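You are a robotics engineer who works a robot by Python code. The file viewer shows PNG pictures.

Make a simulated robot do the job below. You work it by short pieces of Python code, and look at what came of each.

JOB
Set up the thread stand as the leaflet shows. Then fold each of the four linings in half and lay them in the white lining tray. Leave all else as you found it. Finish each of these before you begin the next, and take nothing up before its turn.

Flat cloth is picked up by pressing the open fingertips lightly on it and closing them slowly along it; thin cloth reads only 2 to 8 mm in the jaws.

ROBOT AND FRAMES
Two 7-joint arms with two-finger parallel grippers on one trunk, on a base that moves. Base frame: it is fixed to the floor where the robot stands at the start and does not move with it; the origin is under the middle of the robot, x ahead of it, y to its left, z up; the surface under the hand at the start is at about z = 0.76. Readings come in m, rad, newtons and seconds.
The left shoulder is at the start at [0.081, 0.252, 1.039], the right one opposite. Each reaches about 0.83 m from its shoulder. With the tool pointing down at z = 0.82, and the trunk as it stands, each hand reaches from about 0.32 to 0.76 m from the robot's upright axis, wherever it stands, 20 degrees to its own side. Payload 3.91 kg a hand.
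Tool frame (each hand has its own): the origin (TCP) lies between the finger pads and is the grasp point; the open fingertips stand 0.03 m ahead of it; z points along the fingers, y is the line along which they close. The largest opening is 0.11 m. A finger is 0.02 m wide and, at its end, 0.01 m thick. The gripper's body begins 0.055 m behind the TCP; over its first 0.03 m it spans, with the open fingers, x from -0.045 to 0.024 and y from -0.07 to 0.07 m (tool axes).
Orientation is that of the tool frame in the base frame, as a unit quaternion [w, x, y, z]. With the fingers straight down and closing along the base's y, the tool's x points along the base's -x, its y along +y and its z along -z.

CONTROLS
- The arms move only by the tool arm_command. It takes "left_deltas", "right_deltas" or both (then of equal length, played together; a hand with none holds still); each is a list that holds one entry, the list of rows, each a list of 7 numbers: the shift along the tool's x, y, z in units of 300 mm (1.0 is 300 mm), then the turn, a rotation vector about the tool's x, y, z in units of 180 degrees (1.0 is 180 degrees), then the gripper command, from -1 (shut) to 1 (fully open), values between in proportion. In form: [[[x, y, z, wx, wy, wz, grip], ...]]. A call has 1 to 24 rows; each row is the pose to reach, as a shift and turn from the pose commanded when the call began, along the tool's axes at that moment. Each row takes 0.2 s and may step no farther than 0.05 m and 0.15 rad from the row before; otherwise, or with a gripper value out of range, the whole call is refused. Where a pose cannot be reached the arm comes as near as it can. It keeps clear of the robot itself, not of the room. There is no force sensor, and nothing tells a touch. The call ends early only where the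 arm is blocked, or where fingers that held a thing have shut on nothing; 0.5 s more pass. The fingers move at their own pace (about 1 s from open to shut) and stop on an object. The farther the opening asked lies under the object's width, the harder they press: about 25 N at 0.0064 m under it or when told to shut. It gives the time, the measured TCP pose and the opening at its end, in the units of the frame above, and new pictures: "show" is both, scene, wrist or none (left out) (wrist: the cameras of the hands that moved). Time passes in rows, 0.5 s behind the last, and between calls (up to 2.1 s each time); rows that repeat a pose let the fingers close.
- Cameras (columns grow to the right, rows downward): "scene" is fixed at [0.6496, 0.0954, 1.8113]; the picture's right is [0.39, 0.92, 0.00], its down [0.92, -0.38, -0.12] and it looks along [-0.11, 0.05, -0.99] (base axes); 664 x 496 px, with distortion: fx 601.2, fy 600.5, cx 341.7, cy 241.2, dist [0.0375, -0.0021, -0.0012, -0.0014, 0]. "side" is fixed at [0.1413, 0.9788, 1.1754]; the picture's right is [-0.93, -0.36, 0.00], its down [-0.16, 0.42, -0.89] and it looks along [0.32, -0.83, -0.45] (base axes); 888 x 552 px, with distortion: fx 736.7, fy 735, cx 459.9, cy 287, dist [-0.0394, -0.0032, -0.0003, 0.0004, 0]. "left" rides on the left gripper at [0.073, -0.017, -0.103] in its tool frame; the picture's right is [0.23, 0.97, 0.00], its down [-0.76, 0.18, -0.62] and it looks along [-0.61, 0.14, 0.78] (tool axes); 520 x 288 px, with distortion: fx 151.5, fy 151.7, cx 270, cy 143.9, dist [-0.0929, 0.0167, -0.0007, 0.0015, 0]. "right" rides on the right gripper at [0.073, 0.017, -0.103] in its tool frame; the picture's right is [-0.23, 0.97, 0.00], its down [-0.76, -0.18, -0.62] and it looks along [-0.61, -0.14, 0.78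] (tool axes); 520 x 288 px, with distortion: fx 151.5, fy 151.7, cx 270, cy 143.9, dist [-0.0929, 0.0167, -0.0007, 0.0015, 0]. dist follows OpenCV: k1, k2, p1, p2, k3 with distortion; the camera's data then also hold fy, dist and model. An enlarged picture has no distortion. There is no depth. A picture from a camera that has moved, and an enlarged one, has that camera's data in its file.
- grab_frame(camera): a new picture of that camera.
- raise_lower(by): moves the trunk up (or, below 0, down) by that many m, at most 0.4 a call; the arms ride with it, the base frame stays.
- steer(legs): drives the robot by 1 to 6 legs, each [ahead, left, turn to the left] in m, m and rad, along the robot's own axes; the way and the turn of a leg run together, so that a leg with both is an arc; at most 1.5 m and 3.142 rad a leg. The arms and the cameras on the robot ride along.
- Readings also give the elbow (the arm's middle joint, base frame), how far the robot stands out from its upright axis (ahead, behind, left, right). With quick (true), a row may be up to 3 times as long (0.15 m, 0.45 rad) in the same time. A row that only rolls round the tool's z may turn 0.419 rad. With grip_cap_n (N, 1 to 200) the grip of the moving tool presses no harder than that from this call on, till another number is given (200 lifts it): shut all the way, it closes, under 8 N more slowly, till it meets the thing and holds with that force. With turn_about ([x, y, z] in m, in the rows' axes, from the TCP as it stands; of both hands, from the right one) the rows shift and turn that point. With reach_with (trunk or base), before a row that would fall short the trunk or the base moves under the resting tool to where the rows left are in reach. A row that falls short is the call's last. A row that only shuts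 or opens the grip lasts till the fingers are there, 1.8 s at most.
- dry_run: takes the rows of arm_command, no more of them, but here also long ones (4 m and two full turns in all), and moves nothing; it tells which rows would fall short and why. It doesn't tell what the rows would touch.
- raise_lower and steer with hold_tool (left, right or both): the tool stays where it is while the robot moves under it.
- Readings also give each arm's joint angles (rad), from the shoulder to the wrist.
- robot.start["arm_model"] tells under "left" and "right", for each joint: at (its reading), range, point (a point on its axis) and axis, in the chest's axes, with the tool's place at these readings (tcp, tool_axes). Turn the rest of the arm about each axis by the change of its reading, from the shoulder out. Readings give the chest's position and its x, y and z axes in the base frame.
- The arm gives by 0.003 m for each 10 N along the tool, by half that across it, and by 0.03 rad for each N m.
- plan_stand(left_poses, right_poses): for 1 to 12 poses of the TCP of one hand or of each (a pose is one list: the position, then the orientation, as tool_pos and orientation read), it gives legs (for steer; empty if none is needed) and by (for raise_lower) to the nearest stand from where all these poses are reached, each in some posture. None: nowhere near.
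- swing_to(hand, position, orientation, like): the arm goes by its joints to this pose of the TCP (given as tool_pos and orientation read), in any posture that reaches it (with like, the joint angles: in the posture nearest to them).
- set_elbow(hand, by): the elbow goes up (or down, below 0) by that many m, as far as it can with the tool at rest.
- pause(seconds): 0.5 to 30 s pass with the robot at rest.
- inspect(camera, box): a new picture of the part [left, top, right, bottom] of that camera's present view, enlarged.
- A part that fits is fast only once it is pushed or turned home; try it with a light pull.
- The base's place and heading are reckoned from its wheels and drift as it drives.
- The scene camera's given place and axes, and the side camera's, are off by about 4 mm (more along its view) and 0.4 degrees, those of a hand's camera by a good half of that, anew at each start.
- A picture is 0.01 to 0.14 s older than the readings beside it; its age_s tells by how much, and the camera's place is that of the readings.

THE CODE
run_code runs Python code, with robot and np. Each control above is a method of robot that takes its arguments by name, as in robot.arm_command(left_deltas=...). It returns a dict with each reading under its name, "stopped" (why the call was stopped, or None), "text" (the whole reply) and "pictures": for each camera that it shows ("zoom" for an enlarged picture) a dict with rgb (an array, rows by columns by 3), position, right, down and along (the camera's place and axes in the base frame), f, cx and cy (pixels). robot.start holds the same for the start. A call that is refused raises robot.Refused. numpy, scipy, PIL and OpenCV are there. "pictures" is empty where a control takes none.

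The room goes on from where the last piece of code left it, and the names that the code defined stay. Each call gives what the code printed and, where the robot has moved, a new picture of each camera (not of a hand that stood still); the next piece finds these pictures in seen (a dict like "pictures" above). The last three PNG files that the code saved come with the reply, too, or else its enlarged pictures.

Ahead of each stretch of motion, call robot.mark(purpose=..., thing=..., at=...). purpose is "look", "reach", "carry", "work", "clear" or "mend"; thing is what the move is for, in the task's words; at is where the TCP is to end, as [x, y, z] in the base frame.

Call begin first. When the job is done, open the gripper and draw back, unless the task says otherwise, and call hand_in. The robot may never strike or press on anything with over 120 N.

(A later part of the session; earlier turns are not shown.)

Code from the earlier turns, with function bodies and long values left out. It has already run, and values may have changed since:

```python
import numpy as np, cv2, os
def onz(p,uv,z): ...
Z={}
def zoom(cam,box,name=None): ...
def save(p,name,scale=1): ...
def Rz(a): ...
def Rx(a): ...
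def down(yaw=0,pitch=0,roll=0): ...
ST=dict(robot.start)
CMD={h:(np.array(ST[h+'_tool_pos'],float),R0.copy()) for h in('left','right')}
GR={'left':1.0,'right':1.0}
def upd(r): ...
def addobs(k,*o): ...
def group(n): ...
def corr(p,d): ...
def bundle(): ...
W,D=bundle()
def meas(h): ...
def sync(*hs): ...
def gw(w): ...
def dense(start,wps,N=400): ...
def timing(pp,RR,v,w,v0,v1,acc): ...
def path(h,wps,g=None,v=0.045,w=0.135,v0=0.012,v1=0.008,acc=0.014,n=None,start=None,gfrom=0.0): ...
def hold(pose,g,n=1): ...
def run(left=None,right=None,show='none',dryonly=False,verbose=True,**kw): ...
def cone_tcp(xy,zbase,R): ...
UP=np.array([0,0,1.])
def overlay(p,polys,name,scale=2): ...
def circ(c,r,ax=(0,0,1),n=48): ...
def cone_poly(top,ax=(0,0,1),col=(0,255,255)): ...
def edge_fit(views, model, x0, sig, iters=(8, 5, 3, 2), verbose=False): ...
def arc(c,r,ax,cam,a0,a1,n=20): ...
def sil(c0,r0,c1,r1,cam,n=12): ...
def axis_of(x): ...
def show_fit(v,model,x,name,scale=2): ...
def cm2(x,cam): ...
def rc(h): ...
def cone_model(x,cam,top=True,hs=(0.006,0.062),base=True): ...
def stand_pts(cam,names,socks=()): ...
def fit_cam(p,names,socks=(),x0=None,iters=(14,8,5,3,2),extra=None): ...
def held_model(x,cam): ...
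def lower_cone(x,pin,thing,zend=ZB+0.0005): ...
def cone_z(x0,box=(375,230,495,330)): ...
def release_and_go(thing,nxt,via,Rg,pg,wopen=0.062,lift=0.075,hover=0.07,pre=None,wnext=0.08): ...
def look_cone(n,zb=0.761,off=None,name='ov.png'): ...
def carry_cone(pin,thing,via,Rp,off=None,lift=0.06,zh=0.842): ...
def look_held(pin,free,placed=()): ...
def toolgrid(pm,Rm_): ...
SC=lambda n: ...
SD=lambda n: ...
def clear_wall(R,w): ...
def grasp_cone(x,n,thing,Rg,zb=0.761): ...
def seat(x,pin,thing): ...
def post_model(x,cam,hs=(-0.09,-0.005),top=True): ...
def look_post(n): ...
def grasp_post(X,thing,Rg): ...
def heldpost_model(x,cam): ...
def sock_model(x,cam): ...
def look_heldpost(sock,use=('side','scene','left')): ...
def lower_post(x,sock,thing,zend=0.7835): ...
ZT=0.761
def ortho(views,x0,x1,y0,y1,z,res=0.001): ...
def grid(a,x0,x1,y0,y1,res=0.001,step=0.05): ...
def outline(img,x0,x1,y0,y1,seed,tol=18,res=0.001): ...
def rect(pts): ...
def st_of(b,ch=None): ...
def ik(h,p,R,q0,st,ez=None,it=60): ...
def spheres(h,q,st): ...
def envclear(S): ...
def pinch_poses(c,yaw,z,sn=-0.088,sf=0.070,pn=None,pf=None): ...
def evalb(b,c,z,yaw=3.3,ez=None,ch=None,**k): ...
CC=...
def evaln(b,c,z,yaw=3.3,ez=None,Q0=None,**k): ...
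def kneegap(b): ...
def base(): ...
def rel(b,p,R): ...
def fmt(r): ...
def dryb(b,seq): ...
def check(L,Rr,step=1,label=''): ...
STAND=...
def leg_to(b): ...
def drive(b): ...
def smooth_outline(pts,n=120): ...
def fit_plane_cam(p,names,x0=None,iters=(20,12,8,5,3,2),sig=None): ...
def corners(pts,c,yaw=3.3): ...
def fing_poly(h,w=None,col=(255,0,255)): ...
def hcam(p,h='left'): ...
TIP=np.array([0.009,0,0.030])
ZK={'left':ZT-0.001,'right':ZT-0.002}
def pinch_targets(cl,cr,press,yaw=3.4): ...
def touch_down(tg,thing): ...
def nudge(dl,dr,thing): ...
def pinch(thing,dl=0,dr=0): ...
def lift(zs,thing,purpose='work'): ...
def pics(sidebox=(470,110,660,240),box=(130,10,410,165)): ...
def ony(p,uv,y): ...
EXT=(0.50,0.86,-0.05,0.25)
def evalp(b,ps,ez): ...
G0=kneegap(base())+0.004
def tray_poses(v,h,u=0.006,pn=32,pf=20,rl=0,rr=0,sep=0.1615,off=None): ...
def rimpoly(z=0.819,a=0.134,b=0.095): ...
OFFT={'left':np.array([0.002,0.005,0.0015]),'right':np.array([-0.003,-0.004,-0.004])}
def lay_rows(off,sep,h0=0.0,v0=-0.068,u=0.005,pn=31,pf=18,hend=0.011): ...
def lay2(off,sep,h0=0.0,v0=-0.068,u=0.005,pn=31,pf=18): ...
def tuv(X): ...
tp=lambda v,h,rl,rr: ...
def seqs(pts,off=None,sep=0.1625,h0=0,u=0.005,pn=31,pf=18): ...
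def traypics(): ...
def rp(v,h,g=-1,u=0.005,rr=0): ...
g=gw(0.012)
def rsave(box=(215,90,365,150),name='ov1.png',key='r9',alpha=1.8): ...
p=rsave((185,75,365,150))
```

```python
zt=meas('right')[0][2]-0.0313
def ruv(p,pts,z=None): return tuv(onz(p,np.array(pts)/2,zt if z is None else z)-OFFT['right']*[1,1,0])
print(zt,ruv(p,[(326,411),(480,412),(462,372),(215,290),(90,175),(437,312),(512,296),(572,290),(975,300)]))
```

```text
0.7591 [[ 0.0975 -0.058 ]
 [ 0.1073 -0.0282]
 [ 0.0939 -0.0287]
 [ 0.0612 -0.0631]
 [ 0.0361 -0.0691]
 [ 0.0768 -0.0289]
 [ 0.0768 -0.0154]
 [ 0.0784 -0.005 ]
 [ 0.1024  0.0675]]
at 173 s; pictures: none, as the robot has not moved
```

```python
Rr=[rp(-0.022,0.005,g),rp(-0.038,0.012,-1,rr=-2),rp(-0.056,0.011,-1,u=0.003,rr=-4),rp(-0.063,0.005,-1,u=0.002,rr=-4),rp(-0.063,0.0,-1,u=0.002,rr=-4),rp(-0.063,-0.0034,-1,u=0.002,rr=-4)]
push=[rp(-0.063+0.022*f,-0.0034,-1,u=0.002+0.008*f,rr=-4) for f in(0.2,0.45,0.75,1.0)]
check([(*CMD['left'],-1)],Rr+push)
robot.mark(purpose='mend',thing='red lining',at=list(push[-1][0]))
run(right=Rr);p=rsave((185,60,395,150))
e=meas('right')[0]-CMD['right'][0]
if 0.0003<e[2]<0.003:
    run(right=push);p=rsave((185,60,395,150),'ov2.png')
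```

```text
{'-err': (-0.0, 0), 'bar': (0.048, 0), 'sill': (0.051, 1), 'leaf': (0.077, 0), 'arms': (0.045, 0)} end q {'left': array([ 2.37,  0.14, -1.96,  1.61,  1.21, -1.02,  1.49]), 'right': array([ 2.04,  0.17, -1.6 ,  0.79, -1.9 ,  1.3 , -2.29])} elbows [array([0.335, 0.379, 1.102]), array([ 0.481, -0.15 ,  1.005])]
right t 174.1 rows 6 pos [0.7518 0.0343 0.7901] err mm [ 0.5 -1.3  1.3] rot err deg [-0.09 -0.16  0.08] w 0.0 q [2.046, 0.274, -1.607, 0.937, -1.908, 1.307, -2.246] elbow [0.4858, -0.1842, 1.006]
right t 175.3 rows 4 pos [0.7582 0.0573 0.79  ] err mm [ 0.6 -0.8  1.2] rot err deg [-0.09 -0.05  0.08] w 0.0 q [2.042, 0.173, -1.6, 0.787, -1.897, 1.297, -2.297] elbow [0.481, -0.1511, 1.0049]
at 175 s; pictures: scene, right, side, ov1.png, ov2.png
```

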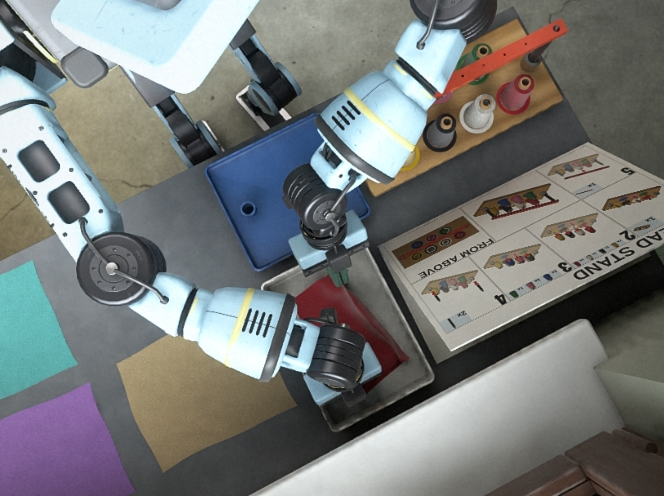

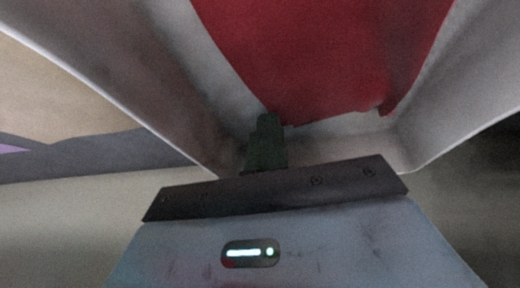

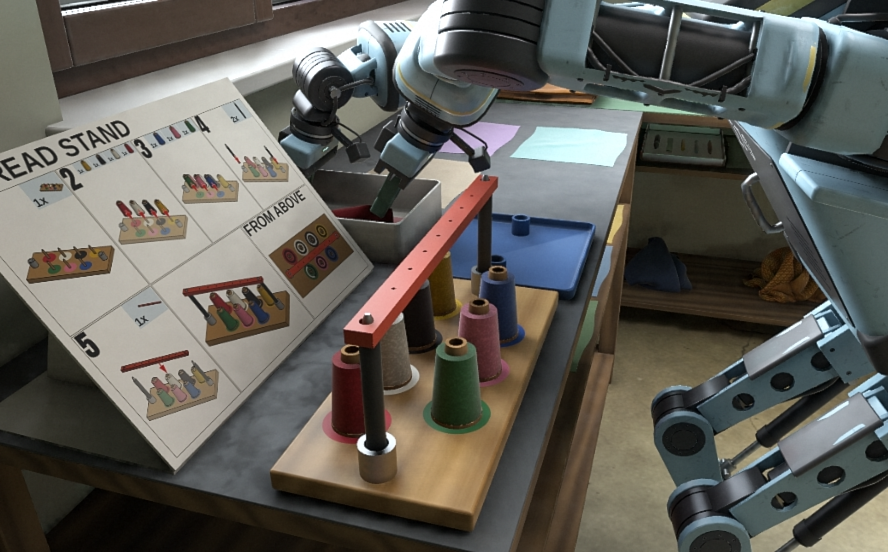

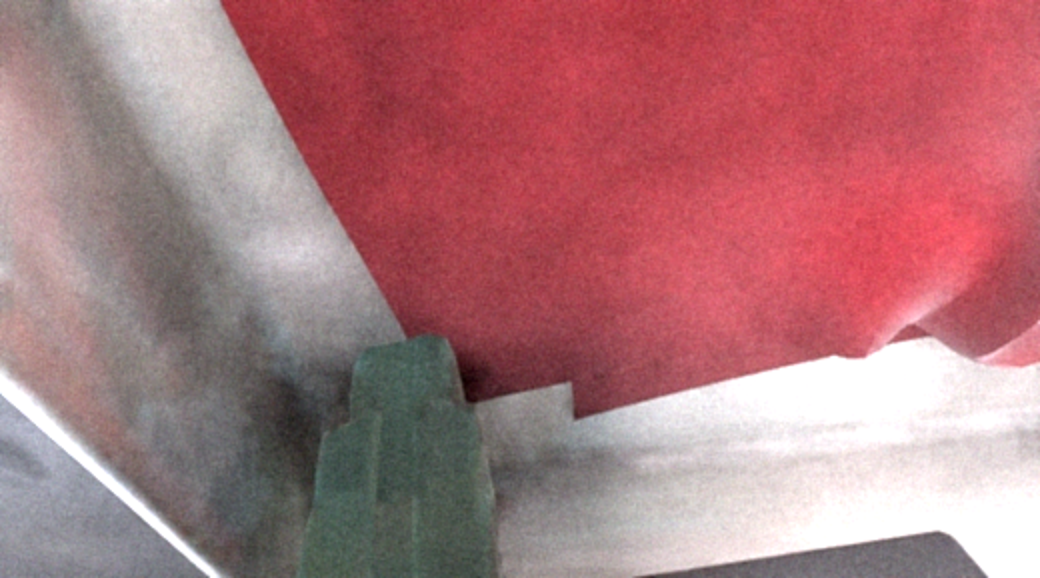

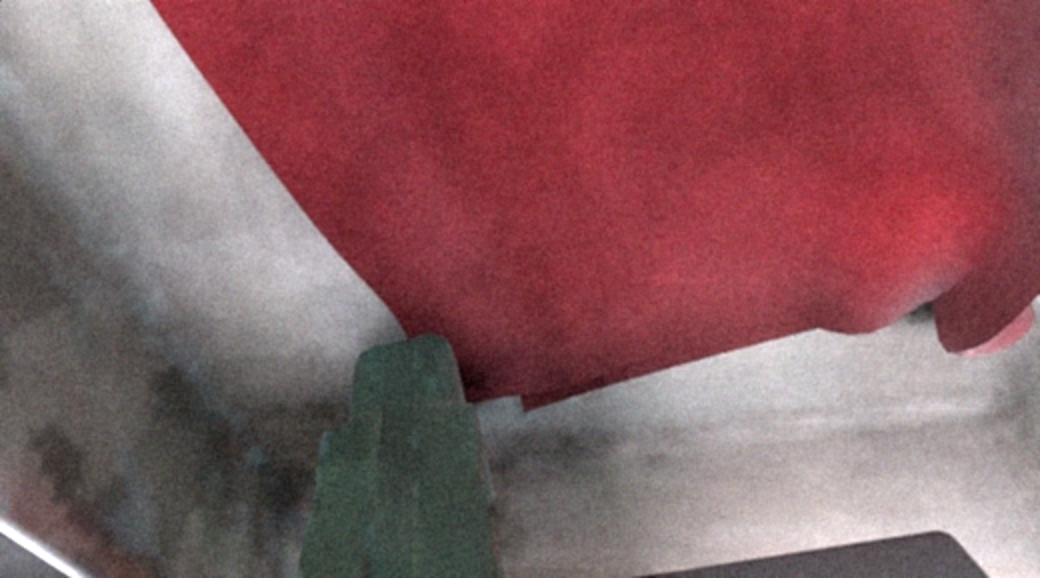

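```python
def lp(v,h,g=-1,u=0.005,rl=0): return (*tray_poses(v,h,u=u,pn=31,pf=18,rl=rl,sep=0.1625,off=OFFT)['left'],g)
PN,PF=30,17;kw=dict(sn=-0.082,sf=0.078);WO=0.07
for n,by in(('tan',-0.175),('purple',-0.475)):
    b=[0,by,15];b[0]=kneegap(b)-G0-0.002;STAND[n]=tuple(b);print(n,b)
    for z in(ZT,0.925):print('  ',fmt(evaln(b,CC[n],z,ez={'left':1.10+(z-ZT)*0.3,'right':1.01+(z-ZT)*0.5},**kw)))
L0=[lp(0.040,0.033,rl=-1),lp(0.047,0.024,rl=2),lp(0.047,0.024,gw(0.03),rl=2)]
p_,R_=CMD['right'];R0_=[(p_+UP*0.008,R_,-1),(p_+UP*0.025,R_,-1),(p_+UP*0.025,R_,gw(0.02))]
ps=pinch_poses(CC['tan'],3.3,0.845,**kw);hl=rel(STAND['tan'],*ps['left']);hr=rel(STAND['tan'],*ps['right']);print(hl[0],hr[0])
L=path('left',[lp(0.050,0.05,rl=2)[:2],lp(0.035,0.08,rl=0)[:2],hl],start=L0[-1][:2],v=0.035);L=[(p,R,gw(0.03) if p[2]<0.865 else gw(WO)) for p,R,_ in L]
Rr=path('right',[(p_+UP*0.06,R_),hr],start=R0_[-1][:2],n=len(L));Rr=[(p,R,gw(0.02) if p[2]<0.862 else gw(WO)) for p,R,_ in Rr]
check(L0+L,R0_+Rr);print([round(x[2],2) for x in L],[round(x[2],2) for x in Rr])
if 'every row' in run(L0+L,R0_+Rr,dryonly=True):
    robot.mark(purpose='carry',thing='red lining',at=list(L0[-1][0]));run(L0,R0_)
    robot.mark(purpose='clear',thing='red lining',at=list(hl[0]));run(L,Rr);traypics()
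```

```text
tan [np.float64(0.027887936328619134), -0.175, 15]
   err 0.000 arms 0.035 (17, 18) bar 0.167 sill 0.076 leaf 0.307 L [ 2.4  -0.23 -2.1   1.43  1.31 -0.99  1.62] R [ 2.07  0.37 -1.63  1.12 -1.86  1.29 -2.14]
   err 0.000 arms 0.035 (17, 18) bar 0.192 sill 0.070 leaf 0.309 L [ 2.51 -0.11 -1.72  1.43  1.43 -1.32  1.39] R [ 2.32  0.36 -1.55  1.09 -1.71  1.53 -2.21]
purple [np.float64(0.051887936328619155), -0.475, 15]
   err 0.000 arms 0.035 (17, 18) bar 0.417 sill 0.072 leaf 0.488 L [ 2.4  -0.23 -2.1   1.42  1.32 -0.98  1.61] R [ 2.07  0.36 -1.63  1.09 -1.85  1.29 -2.15]
   err 0.000 arms 0.034 (12, 9) bar 0.409 sill 0.064 leaf 0.491 L [ 2.51 -0.11 -1.73  1.42  1.44 -1.31  1.38] R [ 2.32  0.35 -1.55  1.06 -1.71  1.53 -2.23]
[0.5619 0.0175 0.8755] [0.7286 0.027  0.8763]
 {'-err': (-0.0, 0), 'bar': (0.04, 1), 'sill': (0.027, 5), 'leaf': (0.063, 1), 'arms': (0.034, 8)} end q {'left': array([ 2.43, -0.15, -1.88,  1.46,  1.34, -1.18,  1.5 ]), 'right': array([ 2.16,  0.39, -1.53,  1.15, -1.83,  1.44, -2.16])} elbows [array([0.347, 0.285, 1.122]), array([ 0.488, -0.223,  1.046])]
[-0.45, -0.45, 0.27, 0.27, 0.27, 0.27, 0.27] [-0.64, -0.64, -0.64, 0.27, 0.27, 0.27, 0.27]
dry 10 rows: every row is in reach
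left t 176.2 rows 3 pos [0.5821 0.138  0.8215] err mm [0.2 0.1 0.7] rot err deg [ 0.01 -0.07 -0.14] w 0.0299 q [2.361, 0.11, -2.004, 1.602, 1.185, -1.072, 1.473] elbow [0.3392, 0.371, 1.1001]
right t 176.2 rows 3 pos [0.7586 0.0567 0.8134] err mm [ 1.  -1.4 -0.4] rot err deg [-0.1   0.06  0.08] w 0.02 q [2.079, 0.187, -1.59, 0.813, -1.883, 1.335, -2.297] elbow [0.483, -0.1549, 1.018]
left t 178.1 rows 7 pos [0.5612 0.0169 0.8754] err mm [-0.7 -0.6 -0.1] rot err deg [0.05 0.21 0.08] w 0.0699 q [2.431, -0.15, -1.881, 1.461, 1.353, -1.18, 1.503] elbow [0.3471, 0.2831, 1.1242]
right t 178.1 rows 7 pos [0.7291 0.026  0.8767] err mm [ 0.5 -1.   0.4] rot err deg [ 0.02 -0.15 -0.24] w 0.0699 q [2.161, 0.396, -1.536, 1.161, -1.829, 1.44, -2.154] elbow [0.4889, -0.225, 1.047]
at 178 s; pictures: scene, right, left, side, ov1.png, ov2.png, ov3.png
```

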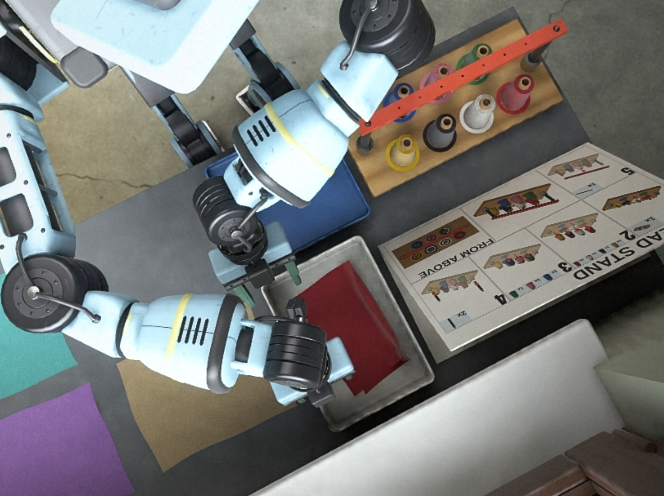

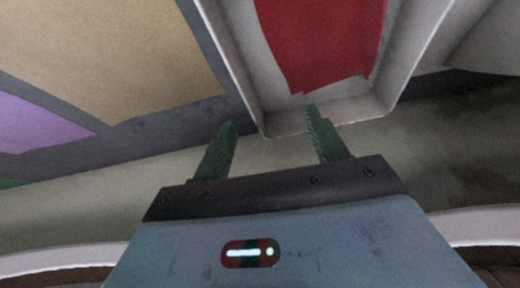

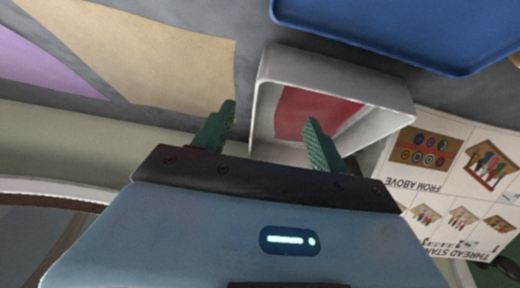

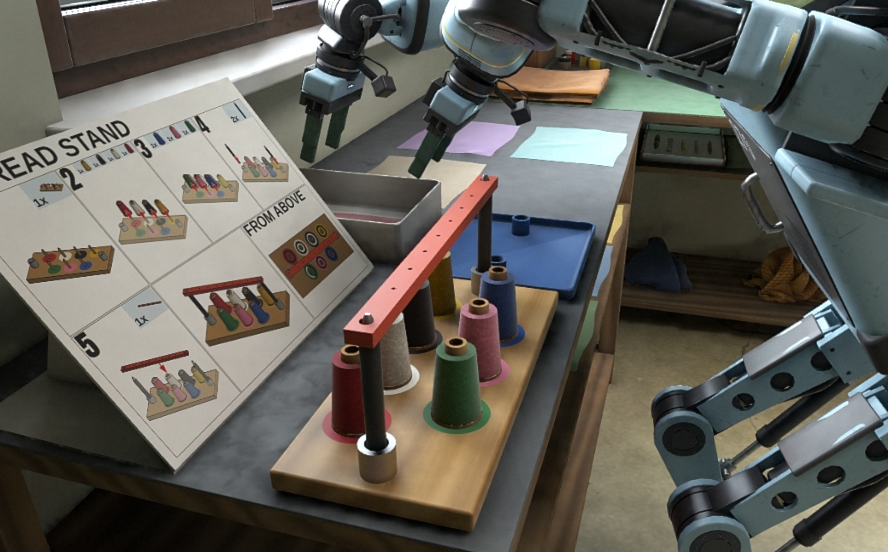

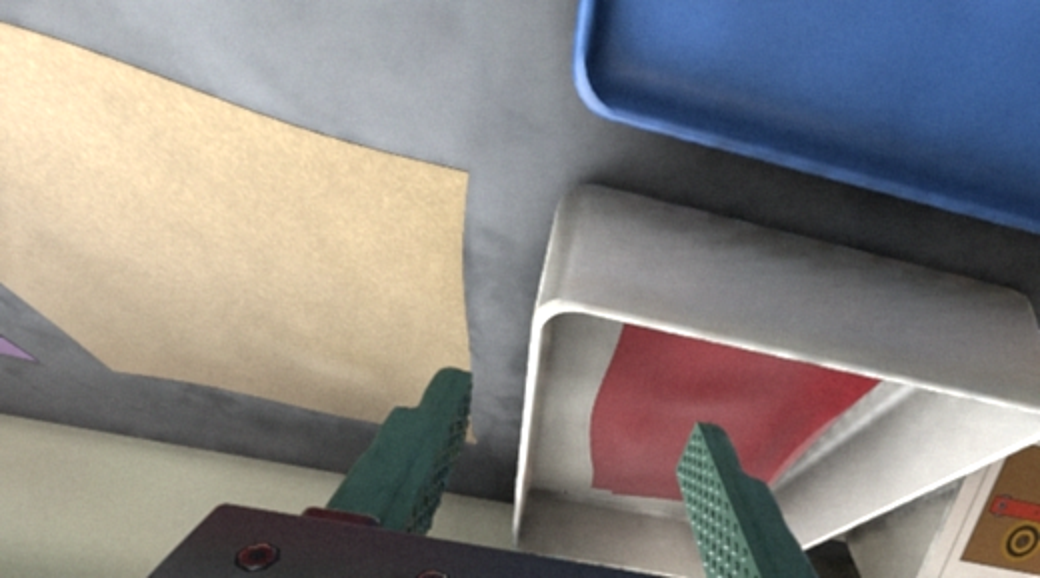

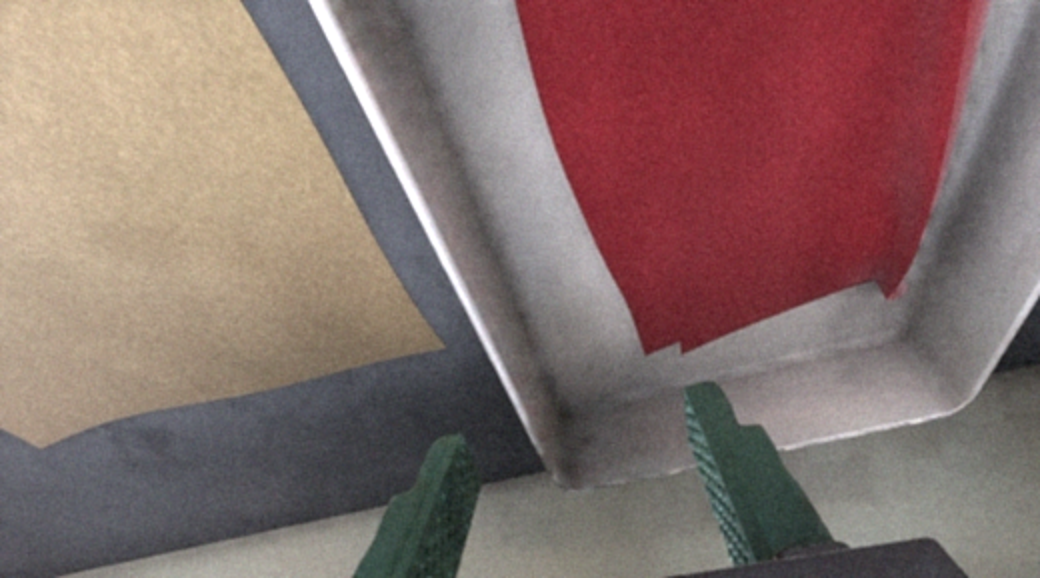

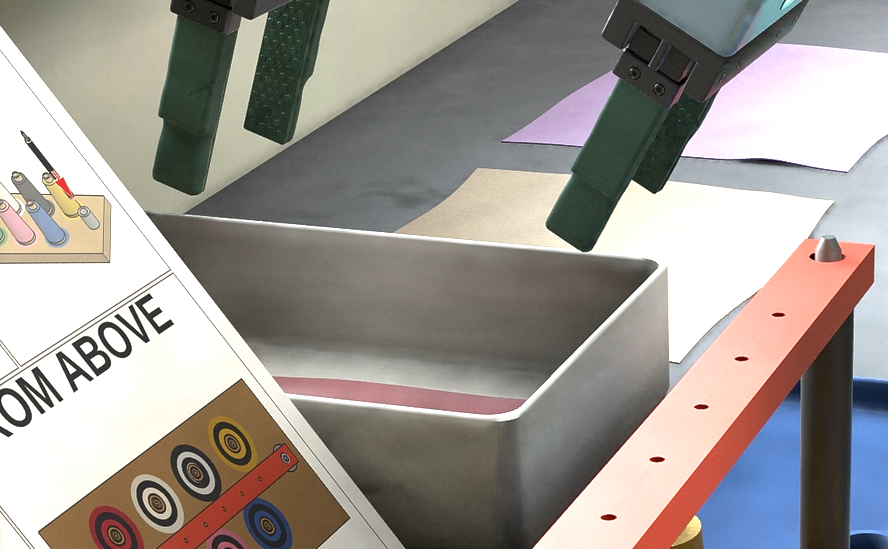

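```python
print(base(),meas('left')[0],meas('right')[0],GR)
robot.mark(purpose='reach',thing='tan lining',at=list(pinch_poses(CC['tan'],3.3,ZT,**kw)['left'][0]))
r=drive(STAND['tan'])
def trayview(name='ov3.png',z=0.767):
    vt=corr(zoom('scene',[250,228,445,440],'sc_tray3'),D['scene'])
    save(grid(cv2.convertScaleAbs(ortho([vt],*EXT,z,res=0.0005)[0],alpha=1.2),*EXT,res=0.0005,step=0.02),name);return vt
vt=trayview()
for i,h in enumerate(('left','right')): save(zoom(h,[120,0,420,170],h[0]+'7'),'ov%d.png'%(i+1),2)
```

```text
(0.0131, 0.012, np.float64(14.954198452914486)) [0.5612 0.0169 0.8754] [0.7291 0.026  0.8767] {'left': 0.27272727272727293, 'right': 0.27272727272727293}
drove: t 180.2 None [ 0.0294 -0.1704 15.0115] L [0.5765, -0.171, 0.8753] R [0.7437, -0.1627, 0.8762] w 0.0699 0.0699 chest [0.0877, -0.1588, 1.0542]
at 180 s; pictures: scene, right, left, side, ov3.png, ov1.png, ov2.png
```

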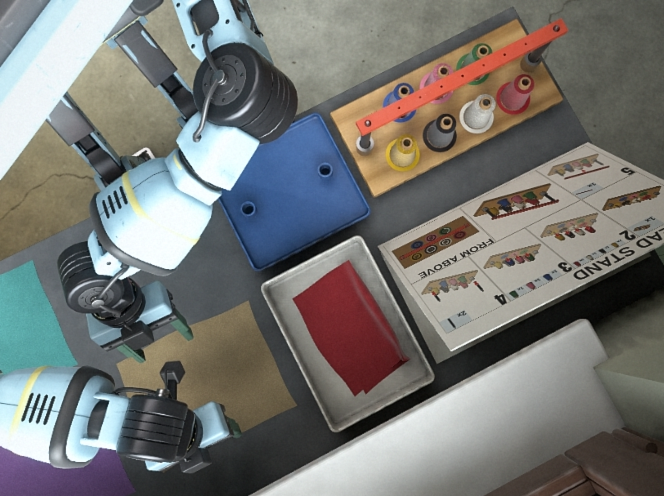

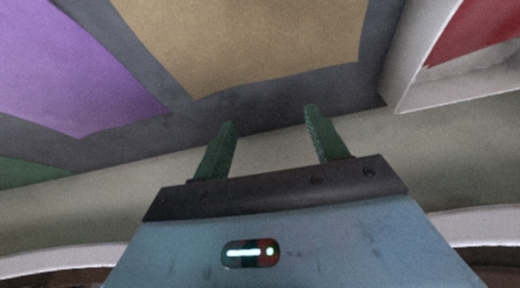

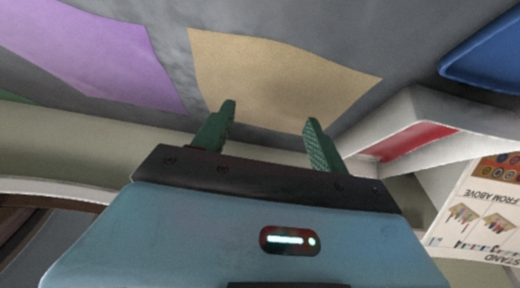

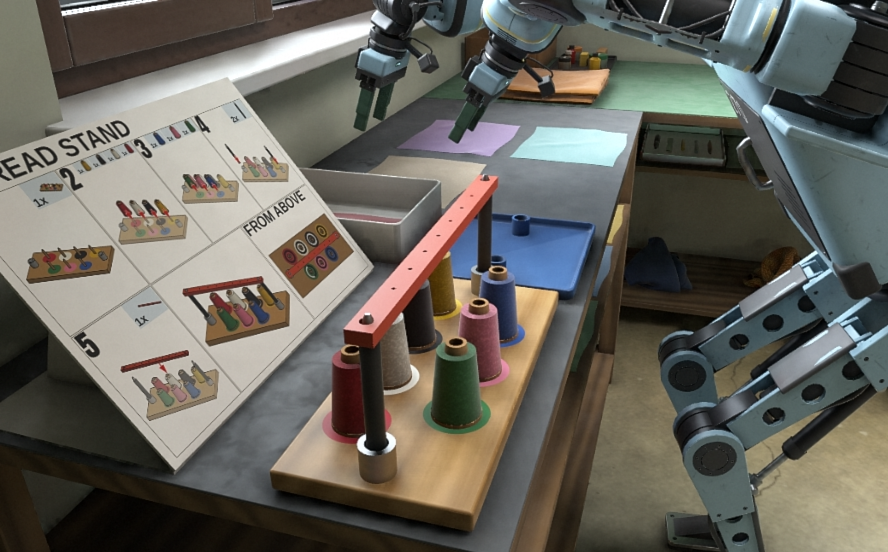

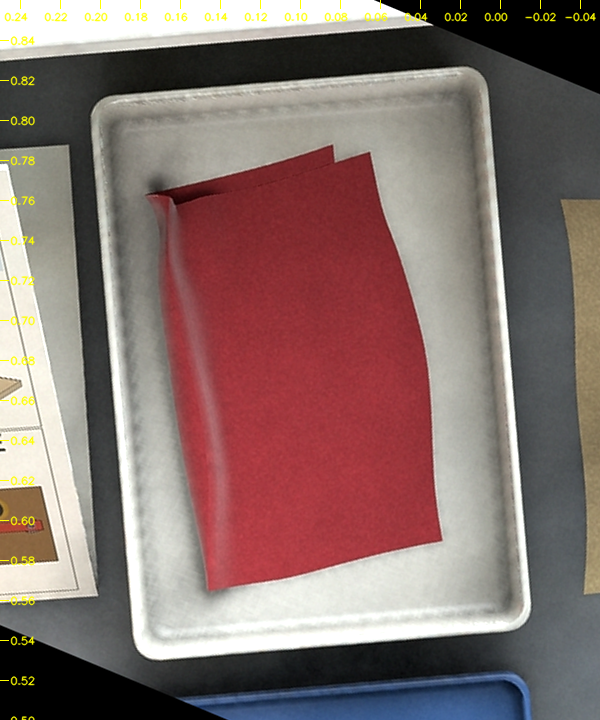

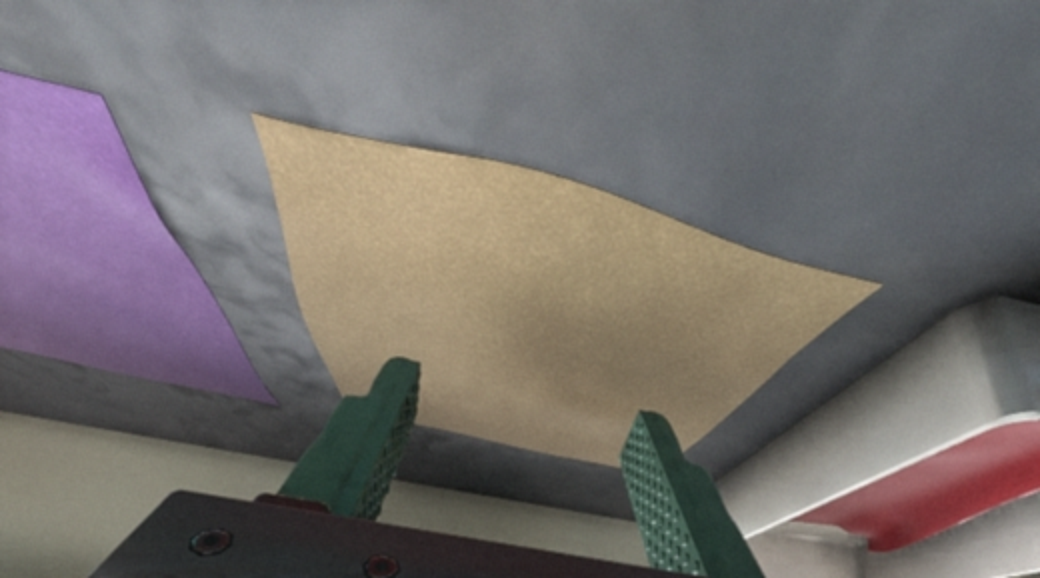

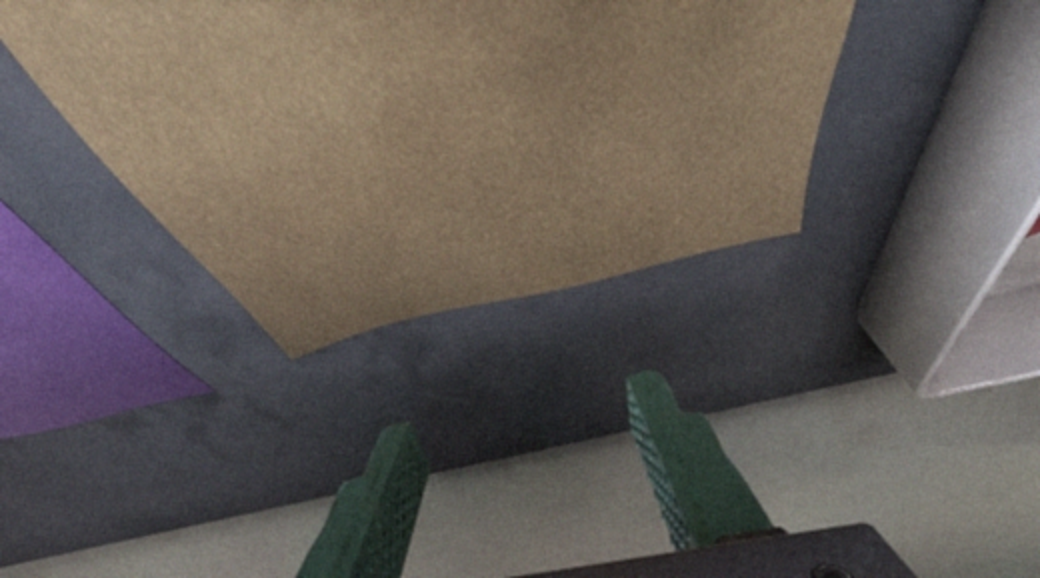

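```python
pl=hcam(Z['l7'],'left');pr=hcam(Z['r7'],'right')
print(Z['l7']['rgb'].shape,ZK,TIP,PN,PF)
cl=onz(pl,[(125.5,56.5),(441,143)],ZK['left']);cr=onz(pr,[(146,179.5),(400.5,116.5)],ZK['right'])
print(cl,cr,np.linalg.norm(cl[0]-cl[1]),np.linalg.norm(cr[0]-cr[1]),cl.mean(0),cr.mean(0),np.linalg.norm(cl.mean(0)-cr.mean(0)))
for c in(cl,cr): d=c[1]-c[0];print(np.degrees(np.arctan2(-d[0],d[1])))
save(Z['l7'],'ov1.png',2);save(Z['r7'],'ov2.png',2)
print(meas('left'),meas('right'),GR,base())
```

```text
(289, 520, 3) {'left': 0.76, 'right': 0.759} [0.009 0.    0.03 ] 30 17
[[ 0.5853 -0.282   0.76  ]
 [ 0.5711 -0.0278  0.76  ]] [[ 0.7717 -0.2774  0.759 ]
 [ 0.7588 -0.035   0.759 ]] 0.2546140946476489 0.2427869309092315 [ 0.5782 -0.1549  0.76  ] [ 0.7653 -0.1562  0.759 ] 0.18707910809314007
3.1969473220009292
3.0239581365900254
(array([ 0.5765, -0.171 ,  0.8753]), array([[-0.8664, -0.0568,  0.496 ],
       [-0.0475,  0.9984,  0.0313],
       [-0.497 ,  0.0035, -0.8677]])) (array([ 0.7437, -0.1627,  0.8762]), array([[-0.9543, -0.0509,  0.2945],
       [-0.048 ,  0.9987,  0.0173],
       [-0.295 ,  0.0024, -0.9555]])) {'left': 0.27272727272727293, 'right': 0.27272727272727293} (0.0294, -0.1704, np.float64(15.01149423242757))
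at 180 s; pictures: ov1.png, ov2.png
```

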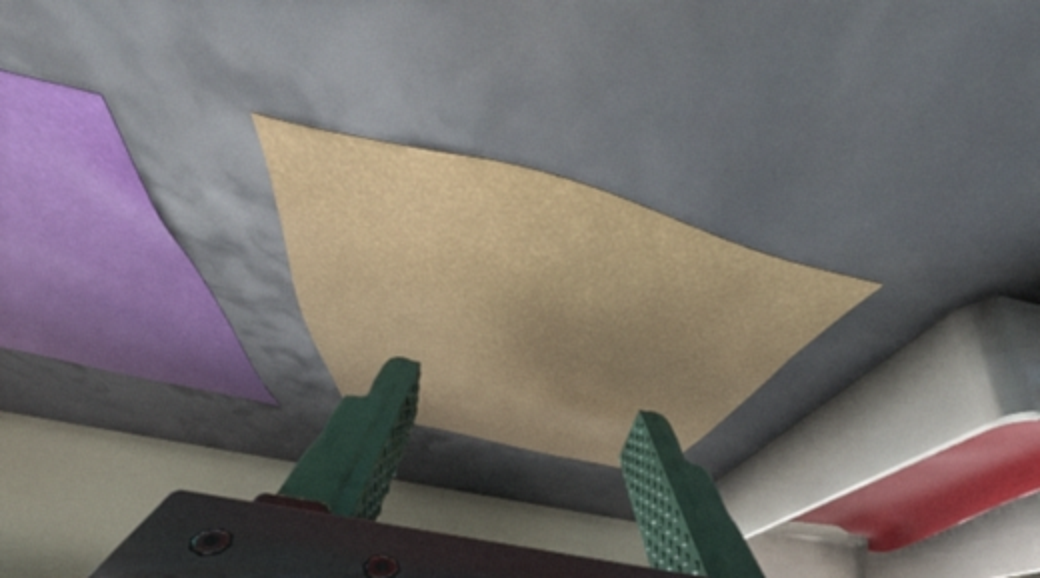

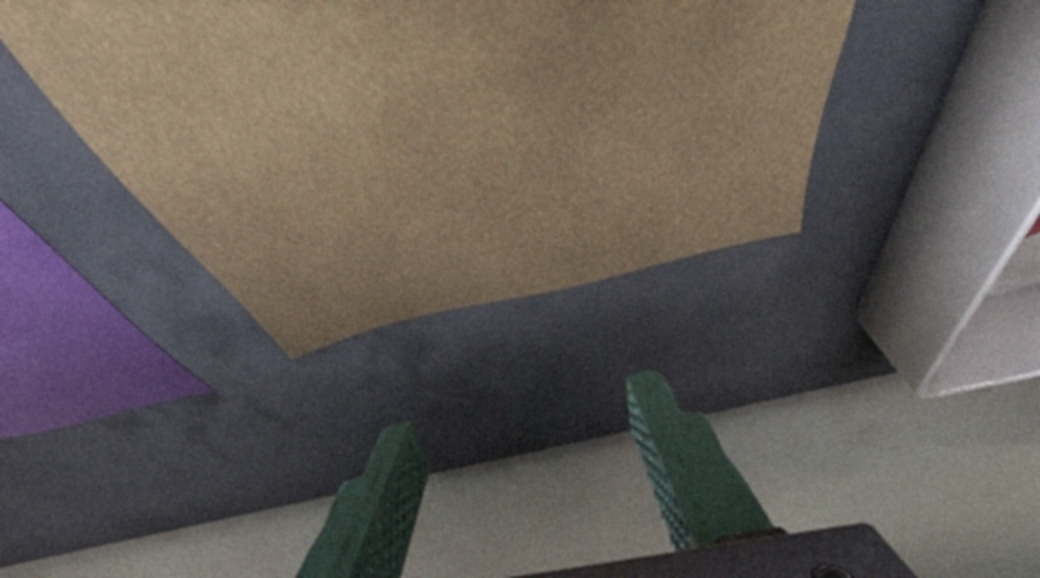

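```python
ZK={'left':0.7630,'right':0.7566}
def pinch_targets(cl,cr,press,yaw=3.2,dv=-0.001):
    u,v=Rz(yaw)[:,0],Rz(yaw)[:,1];o={}
    for h,m,s,pt in(('left',cl.mean(0),0.014,PN),('right',cr.mean(0),-0.022,PF)):
        R=down(yaw,pt);c=m+u*s+v*dv;c[2]=ZK[h]-press;o[h]=(c-R@TIP,R)
    return o
cl=onz(pl,[(125.5,56.5),(441,143)],ZK['left']);cr=onz(pr,[(146,179.5),(400.5,116.5)],ZK['right'])
print(cl,cr,np.linalg.norm(cl[0]-cl[1]),np.linalg.norm(cr[0]-cr[1]))
tg=pinch_targets(cl,cr,0.0025);print({h:(tg[h][0],tg[h][0]+tg[h][1]@TIP) for h in tg})
check([(*tg['left'],0)],[(*tg['right'],0)])
r=touch_down(tg,'tan lining')
for h in('left','right'): p,R=meas(h);print(h,'tip',p+R@TIP)
pics()
```

```text
[[ 0.5832 -0.2804  0.763 ]
 [ 0.5692 -0.0307  0.763 ]] [[ 0.7733 -0.279   0.7566]
 [ 0.7603 -0.0335  0.7566]] 0.25015116809504806 0.24580685462749782
{'left': (array([ 0.583 , -0.1562,  0.791 ]), array([ 0.5902, -0.1558,  0.7605])), 'right': (array([ 0.7447, -0.1585,  0.7854]), array([ 0.7449, -0.1585,  0.7541]))}
 {'-err': (-0.0, 0), 'bar': (0.135, 0), 'sill': (0.077, 0), 'leaf': (0.293, 0), 'arms': (0.028, 0)} end q {'left': array([ 2.3 , -0.16, -2.01,  1.43,  1.21, -1.07,  1.57]), 'right': array([ 2.03,  0.37, -1.59,  1.11, -1.9 ,  1.3 , -2.14])} elbows [array([0.371, 0.096, 1.078]), array([ 0.501, -0.403,  1.002])]
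dry 5 rows: every row is in reach
left t 181.6 rows 5 pos [ 0.5825 -0.1543  0.795 ] err mm [-0.5  1.9  4. ] rot err deg [ 0.56 -0.03  0.04] w 0.0699 q [2.295, -0.157, -1.997, 1.429, 1.211, -1.087, 1.56] elbow [0.3711, 0.0978, 1.0781]
right t 181.6 rows 5 pos [ 0.7442 -0.1564  0.7865] err mm [-0.5  2.1  1.1] rot err deg [-0.15 -0.16  0.14] w 0.0696 q [2.025, 0.365, -1.585, 1.103, -1.902, 1.297, -2.147] elbow [0.5, -0.401, 1.0032]
left tip [ 0.5897 -0.1536  0.7645]
right tip [ 0.7444 -0.1565  0.7552]
at 182 s; pictures: scene, right, left, side, ov1.png, ov2.png, ov3.png
```

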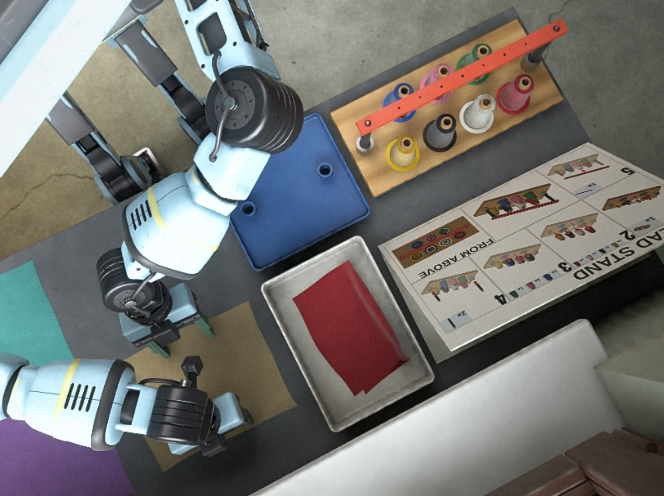

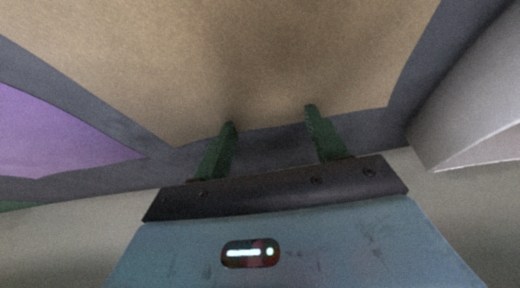

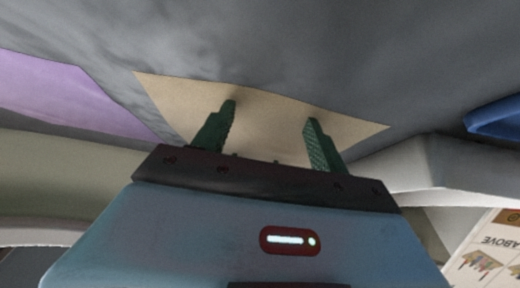

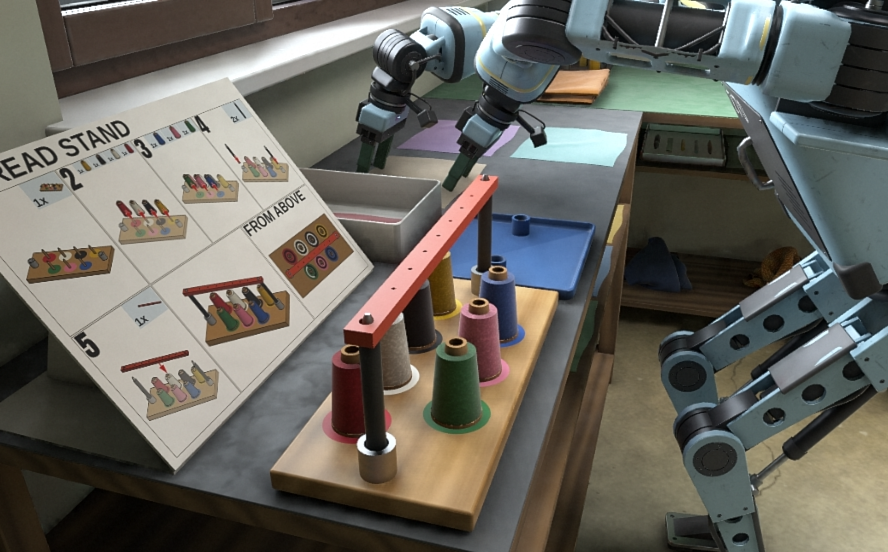

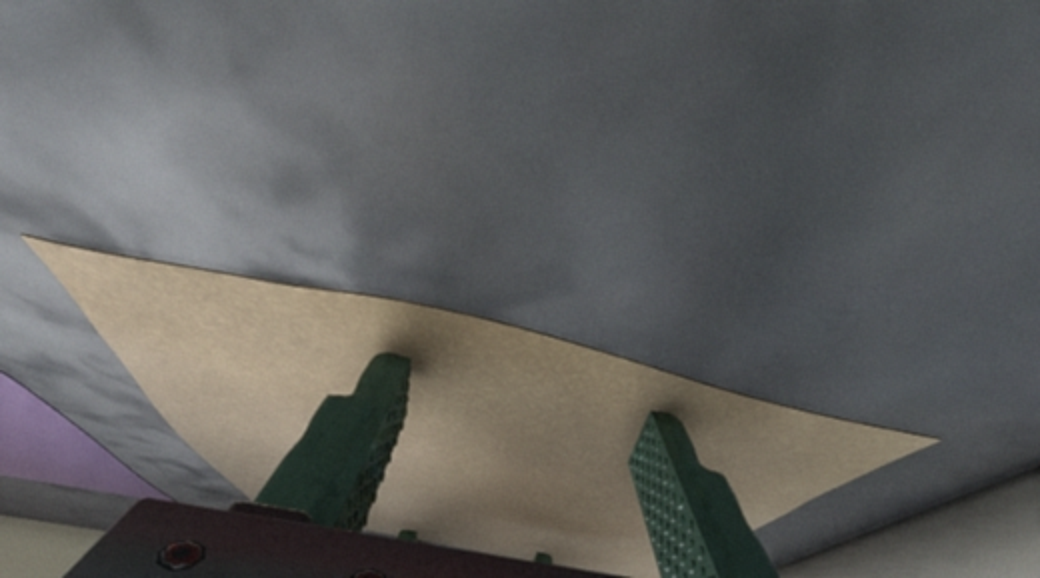

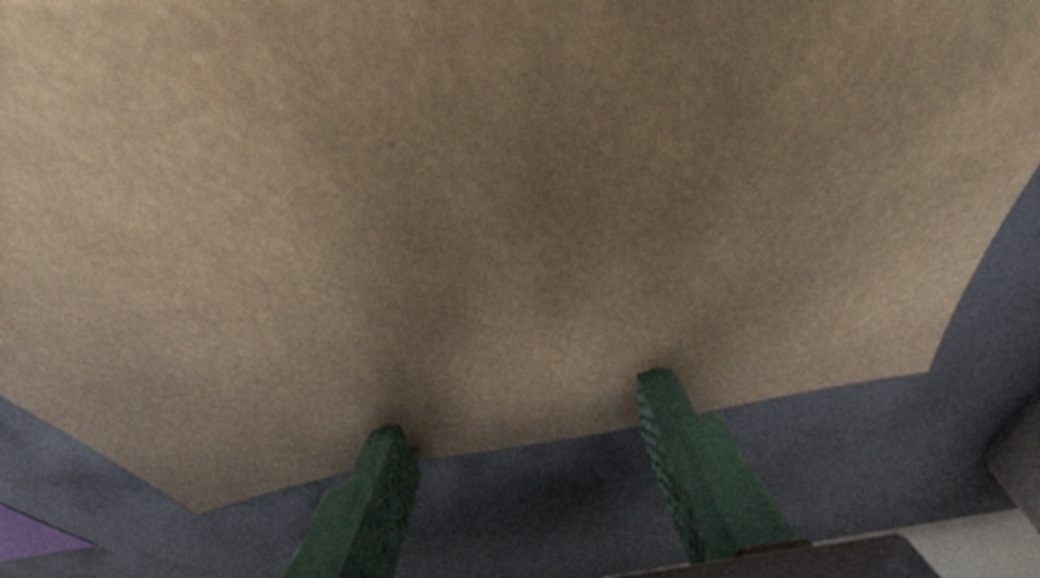

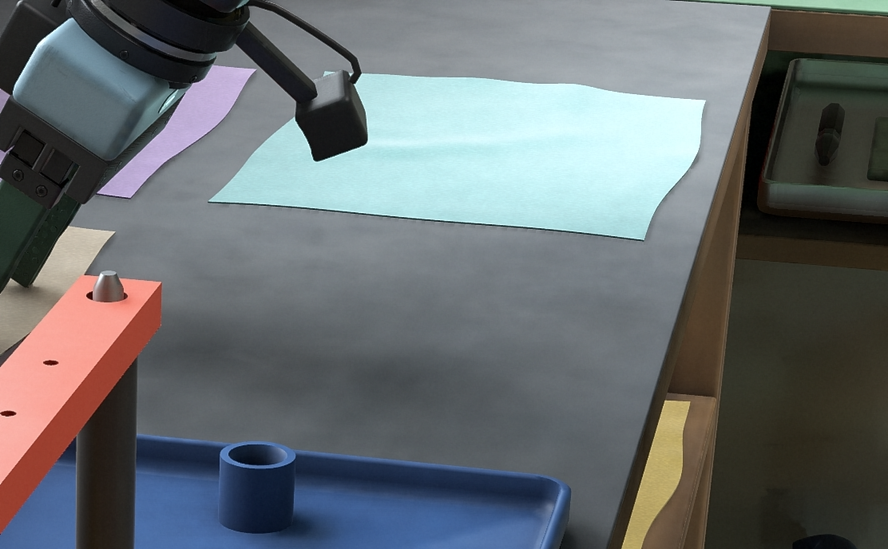

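```python
save(cv2.convertScaleAbs(zoom('side',[340,120,490,210],'sd_f')['rgb'],alpha=1.3),'ov3.png')
save(zoom('left',[205,85,335,160],'l9'),'ov1.png',2);save(zoom('right',[205,85,335,160],'r9'),'ov2.png',2)
print(ST['chest position'],[k for k in ST.keys()],base())
for k in ST:
    if 'chest' in k: print(k,ST[k])
```

```text
[0.0866, -0.1566, 1.0551] ['stopped', 'text', 'time_s', 'left_tool_pos', 'left_orientation', 'left_width', 'left_joint angles', 'left_elbow', 'right_tool_pos', 'right_orientation', 'right_width', 'right_joint angles', 'right_elbow', 'trunk travel left (down, up)', 'robot x, y, heading', 'stands out', 'chest position', 'chest axes', 'pictures', 'arm_model', "left joints allow a turn about the tool's z of", "right joints allow a turn about the tool's z of", 'stopped in leg 1'] (0.0323, -0.1726, np.float64(14.667719555349075))
chest position [0.0866, -0.1566, 1.0551]
chest axes [[0.8077, 0.2163, -0.5486], [-0.2588, 0.9659, -0.0002], [0.5298, 0.1421, 0.8361]]
at 182 s; pictures: ov3.png, ov1.png, ov2.png
```

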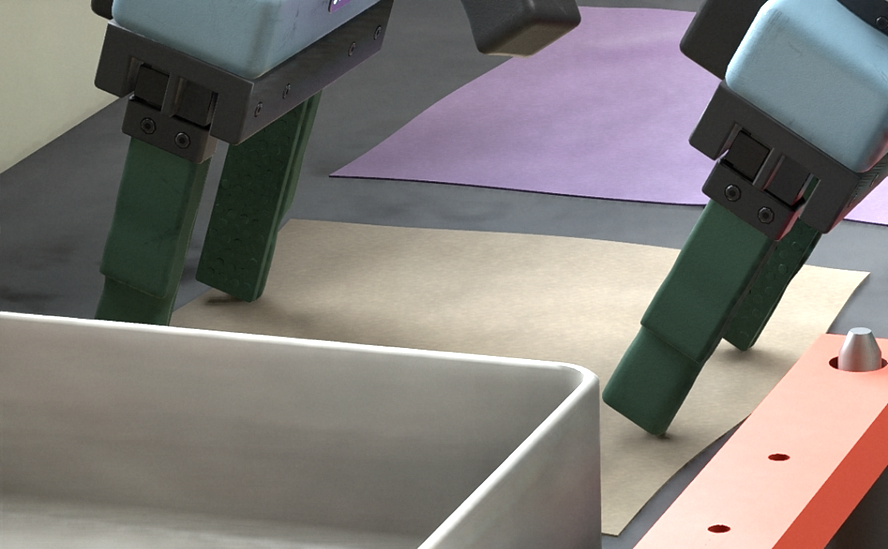

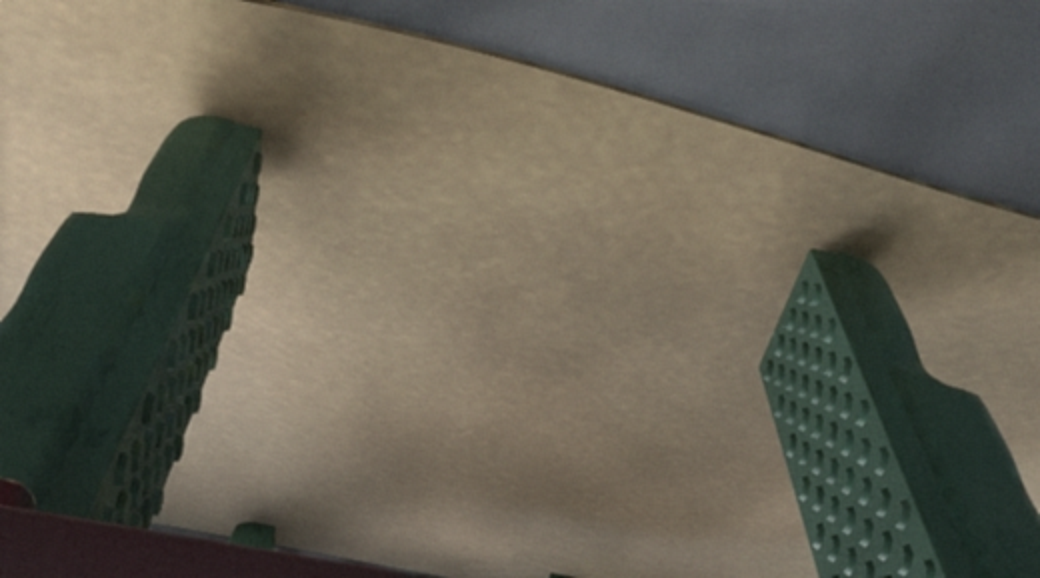

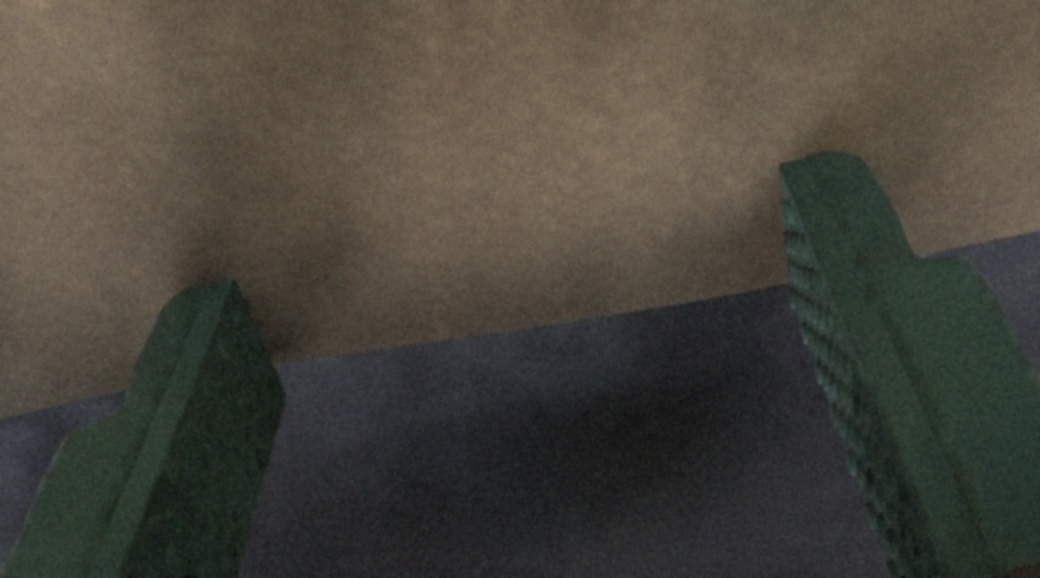

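```python
def tip(h): p,R=meas(h);return p+R@TIP
def ctip(h): p,R=CMD[h];return p+R@TIP
def close_rows(ws,adj,thing,dz=0.00012):
    s={}
    for h in('left','right'):
        d,ro=adj.get(h,(np.zeros(3),0));t=ctip(h)+np.array(d);R=Rx(ro)@CMD[h][1]
        s[h]=[(t+UP*dz*(i%2)-R@TIP,R,(gw(w) if w>0 else -1)) for i,w in enumerate(ws)]
    robot.mark(purpose='work',thing=thing,at=list(s['left'][-1][0]));return run(s['left'],s['right'])
r=close_rows([0.07,0.066,0.060,0.054,0.048],{'left':((0,0,0.0005),0.7),'right':((0,0,-0.0015),0)},'tan lining')
print(tip('left'),tip('right'))
pics((340,120,490,210))
```

```text
left t 183.6 rows 5 pos [ 0.5828 -0.1547  0.795 ] err mm [-0.2  1.9  3.5] rot err deg [ 0.05 -0.14  0.2 ] w 0.0461 q [2.293, -0.162, -1.998, 1.426, 1.21, -1.093, 1.562] elbow [0.3711, 0.097, 1.077]
right t 183.6 rows 5 pos [ 0.7444 -0.1568  0.7864] err mm [-0.3  1.7  2.5] rot err deg [-0.13 -0.03  0.02] w 0.0461 q [2.025, 0.365, -1.585, 1.1, -1.901, 1.299, -2.149] elbow [0.5, -0.401, 1.0032]
[ 0.5901 -0.1539  0.7645] [ 0.7446 -0.1569  0.7551]
at 184 s; pictures: scene, right, left, side, ov1.png, ov2.png, ov3.png
```

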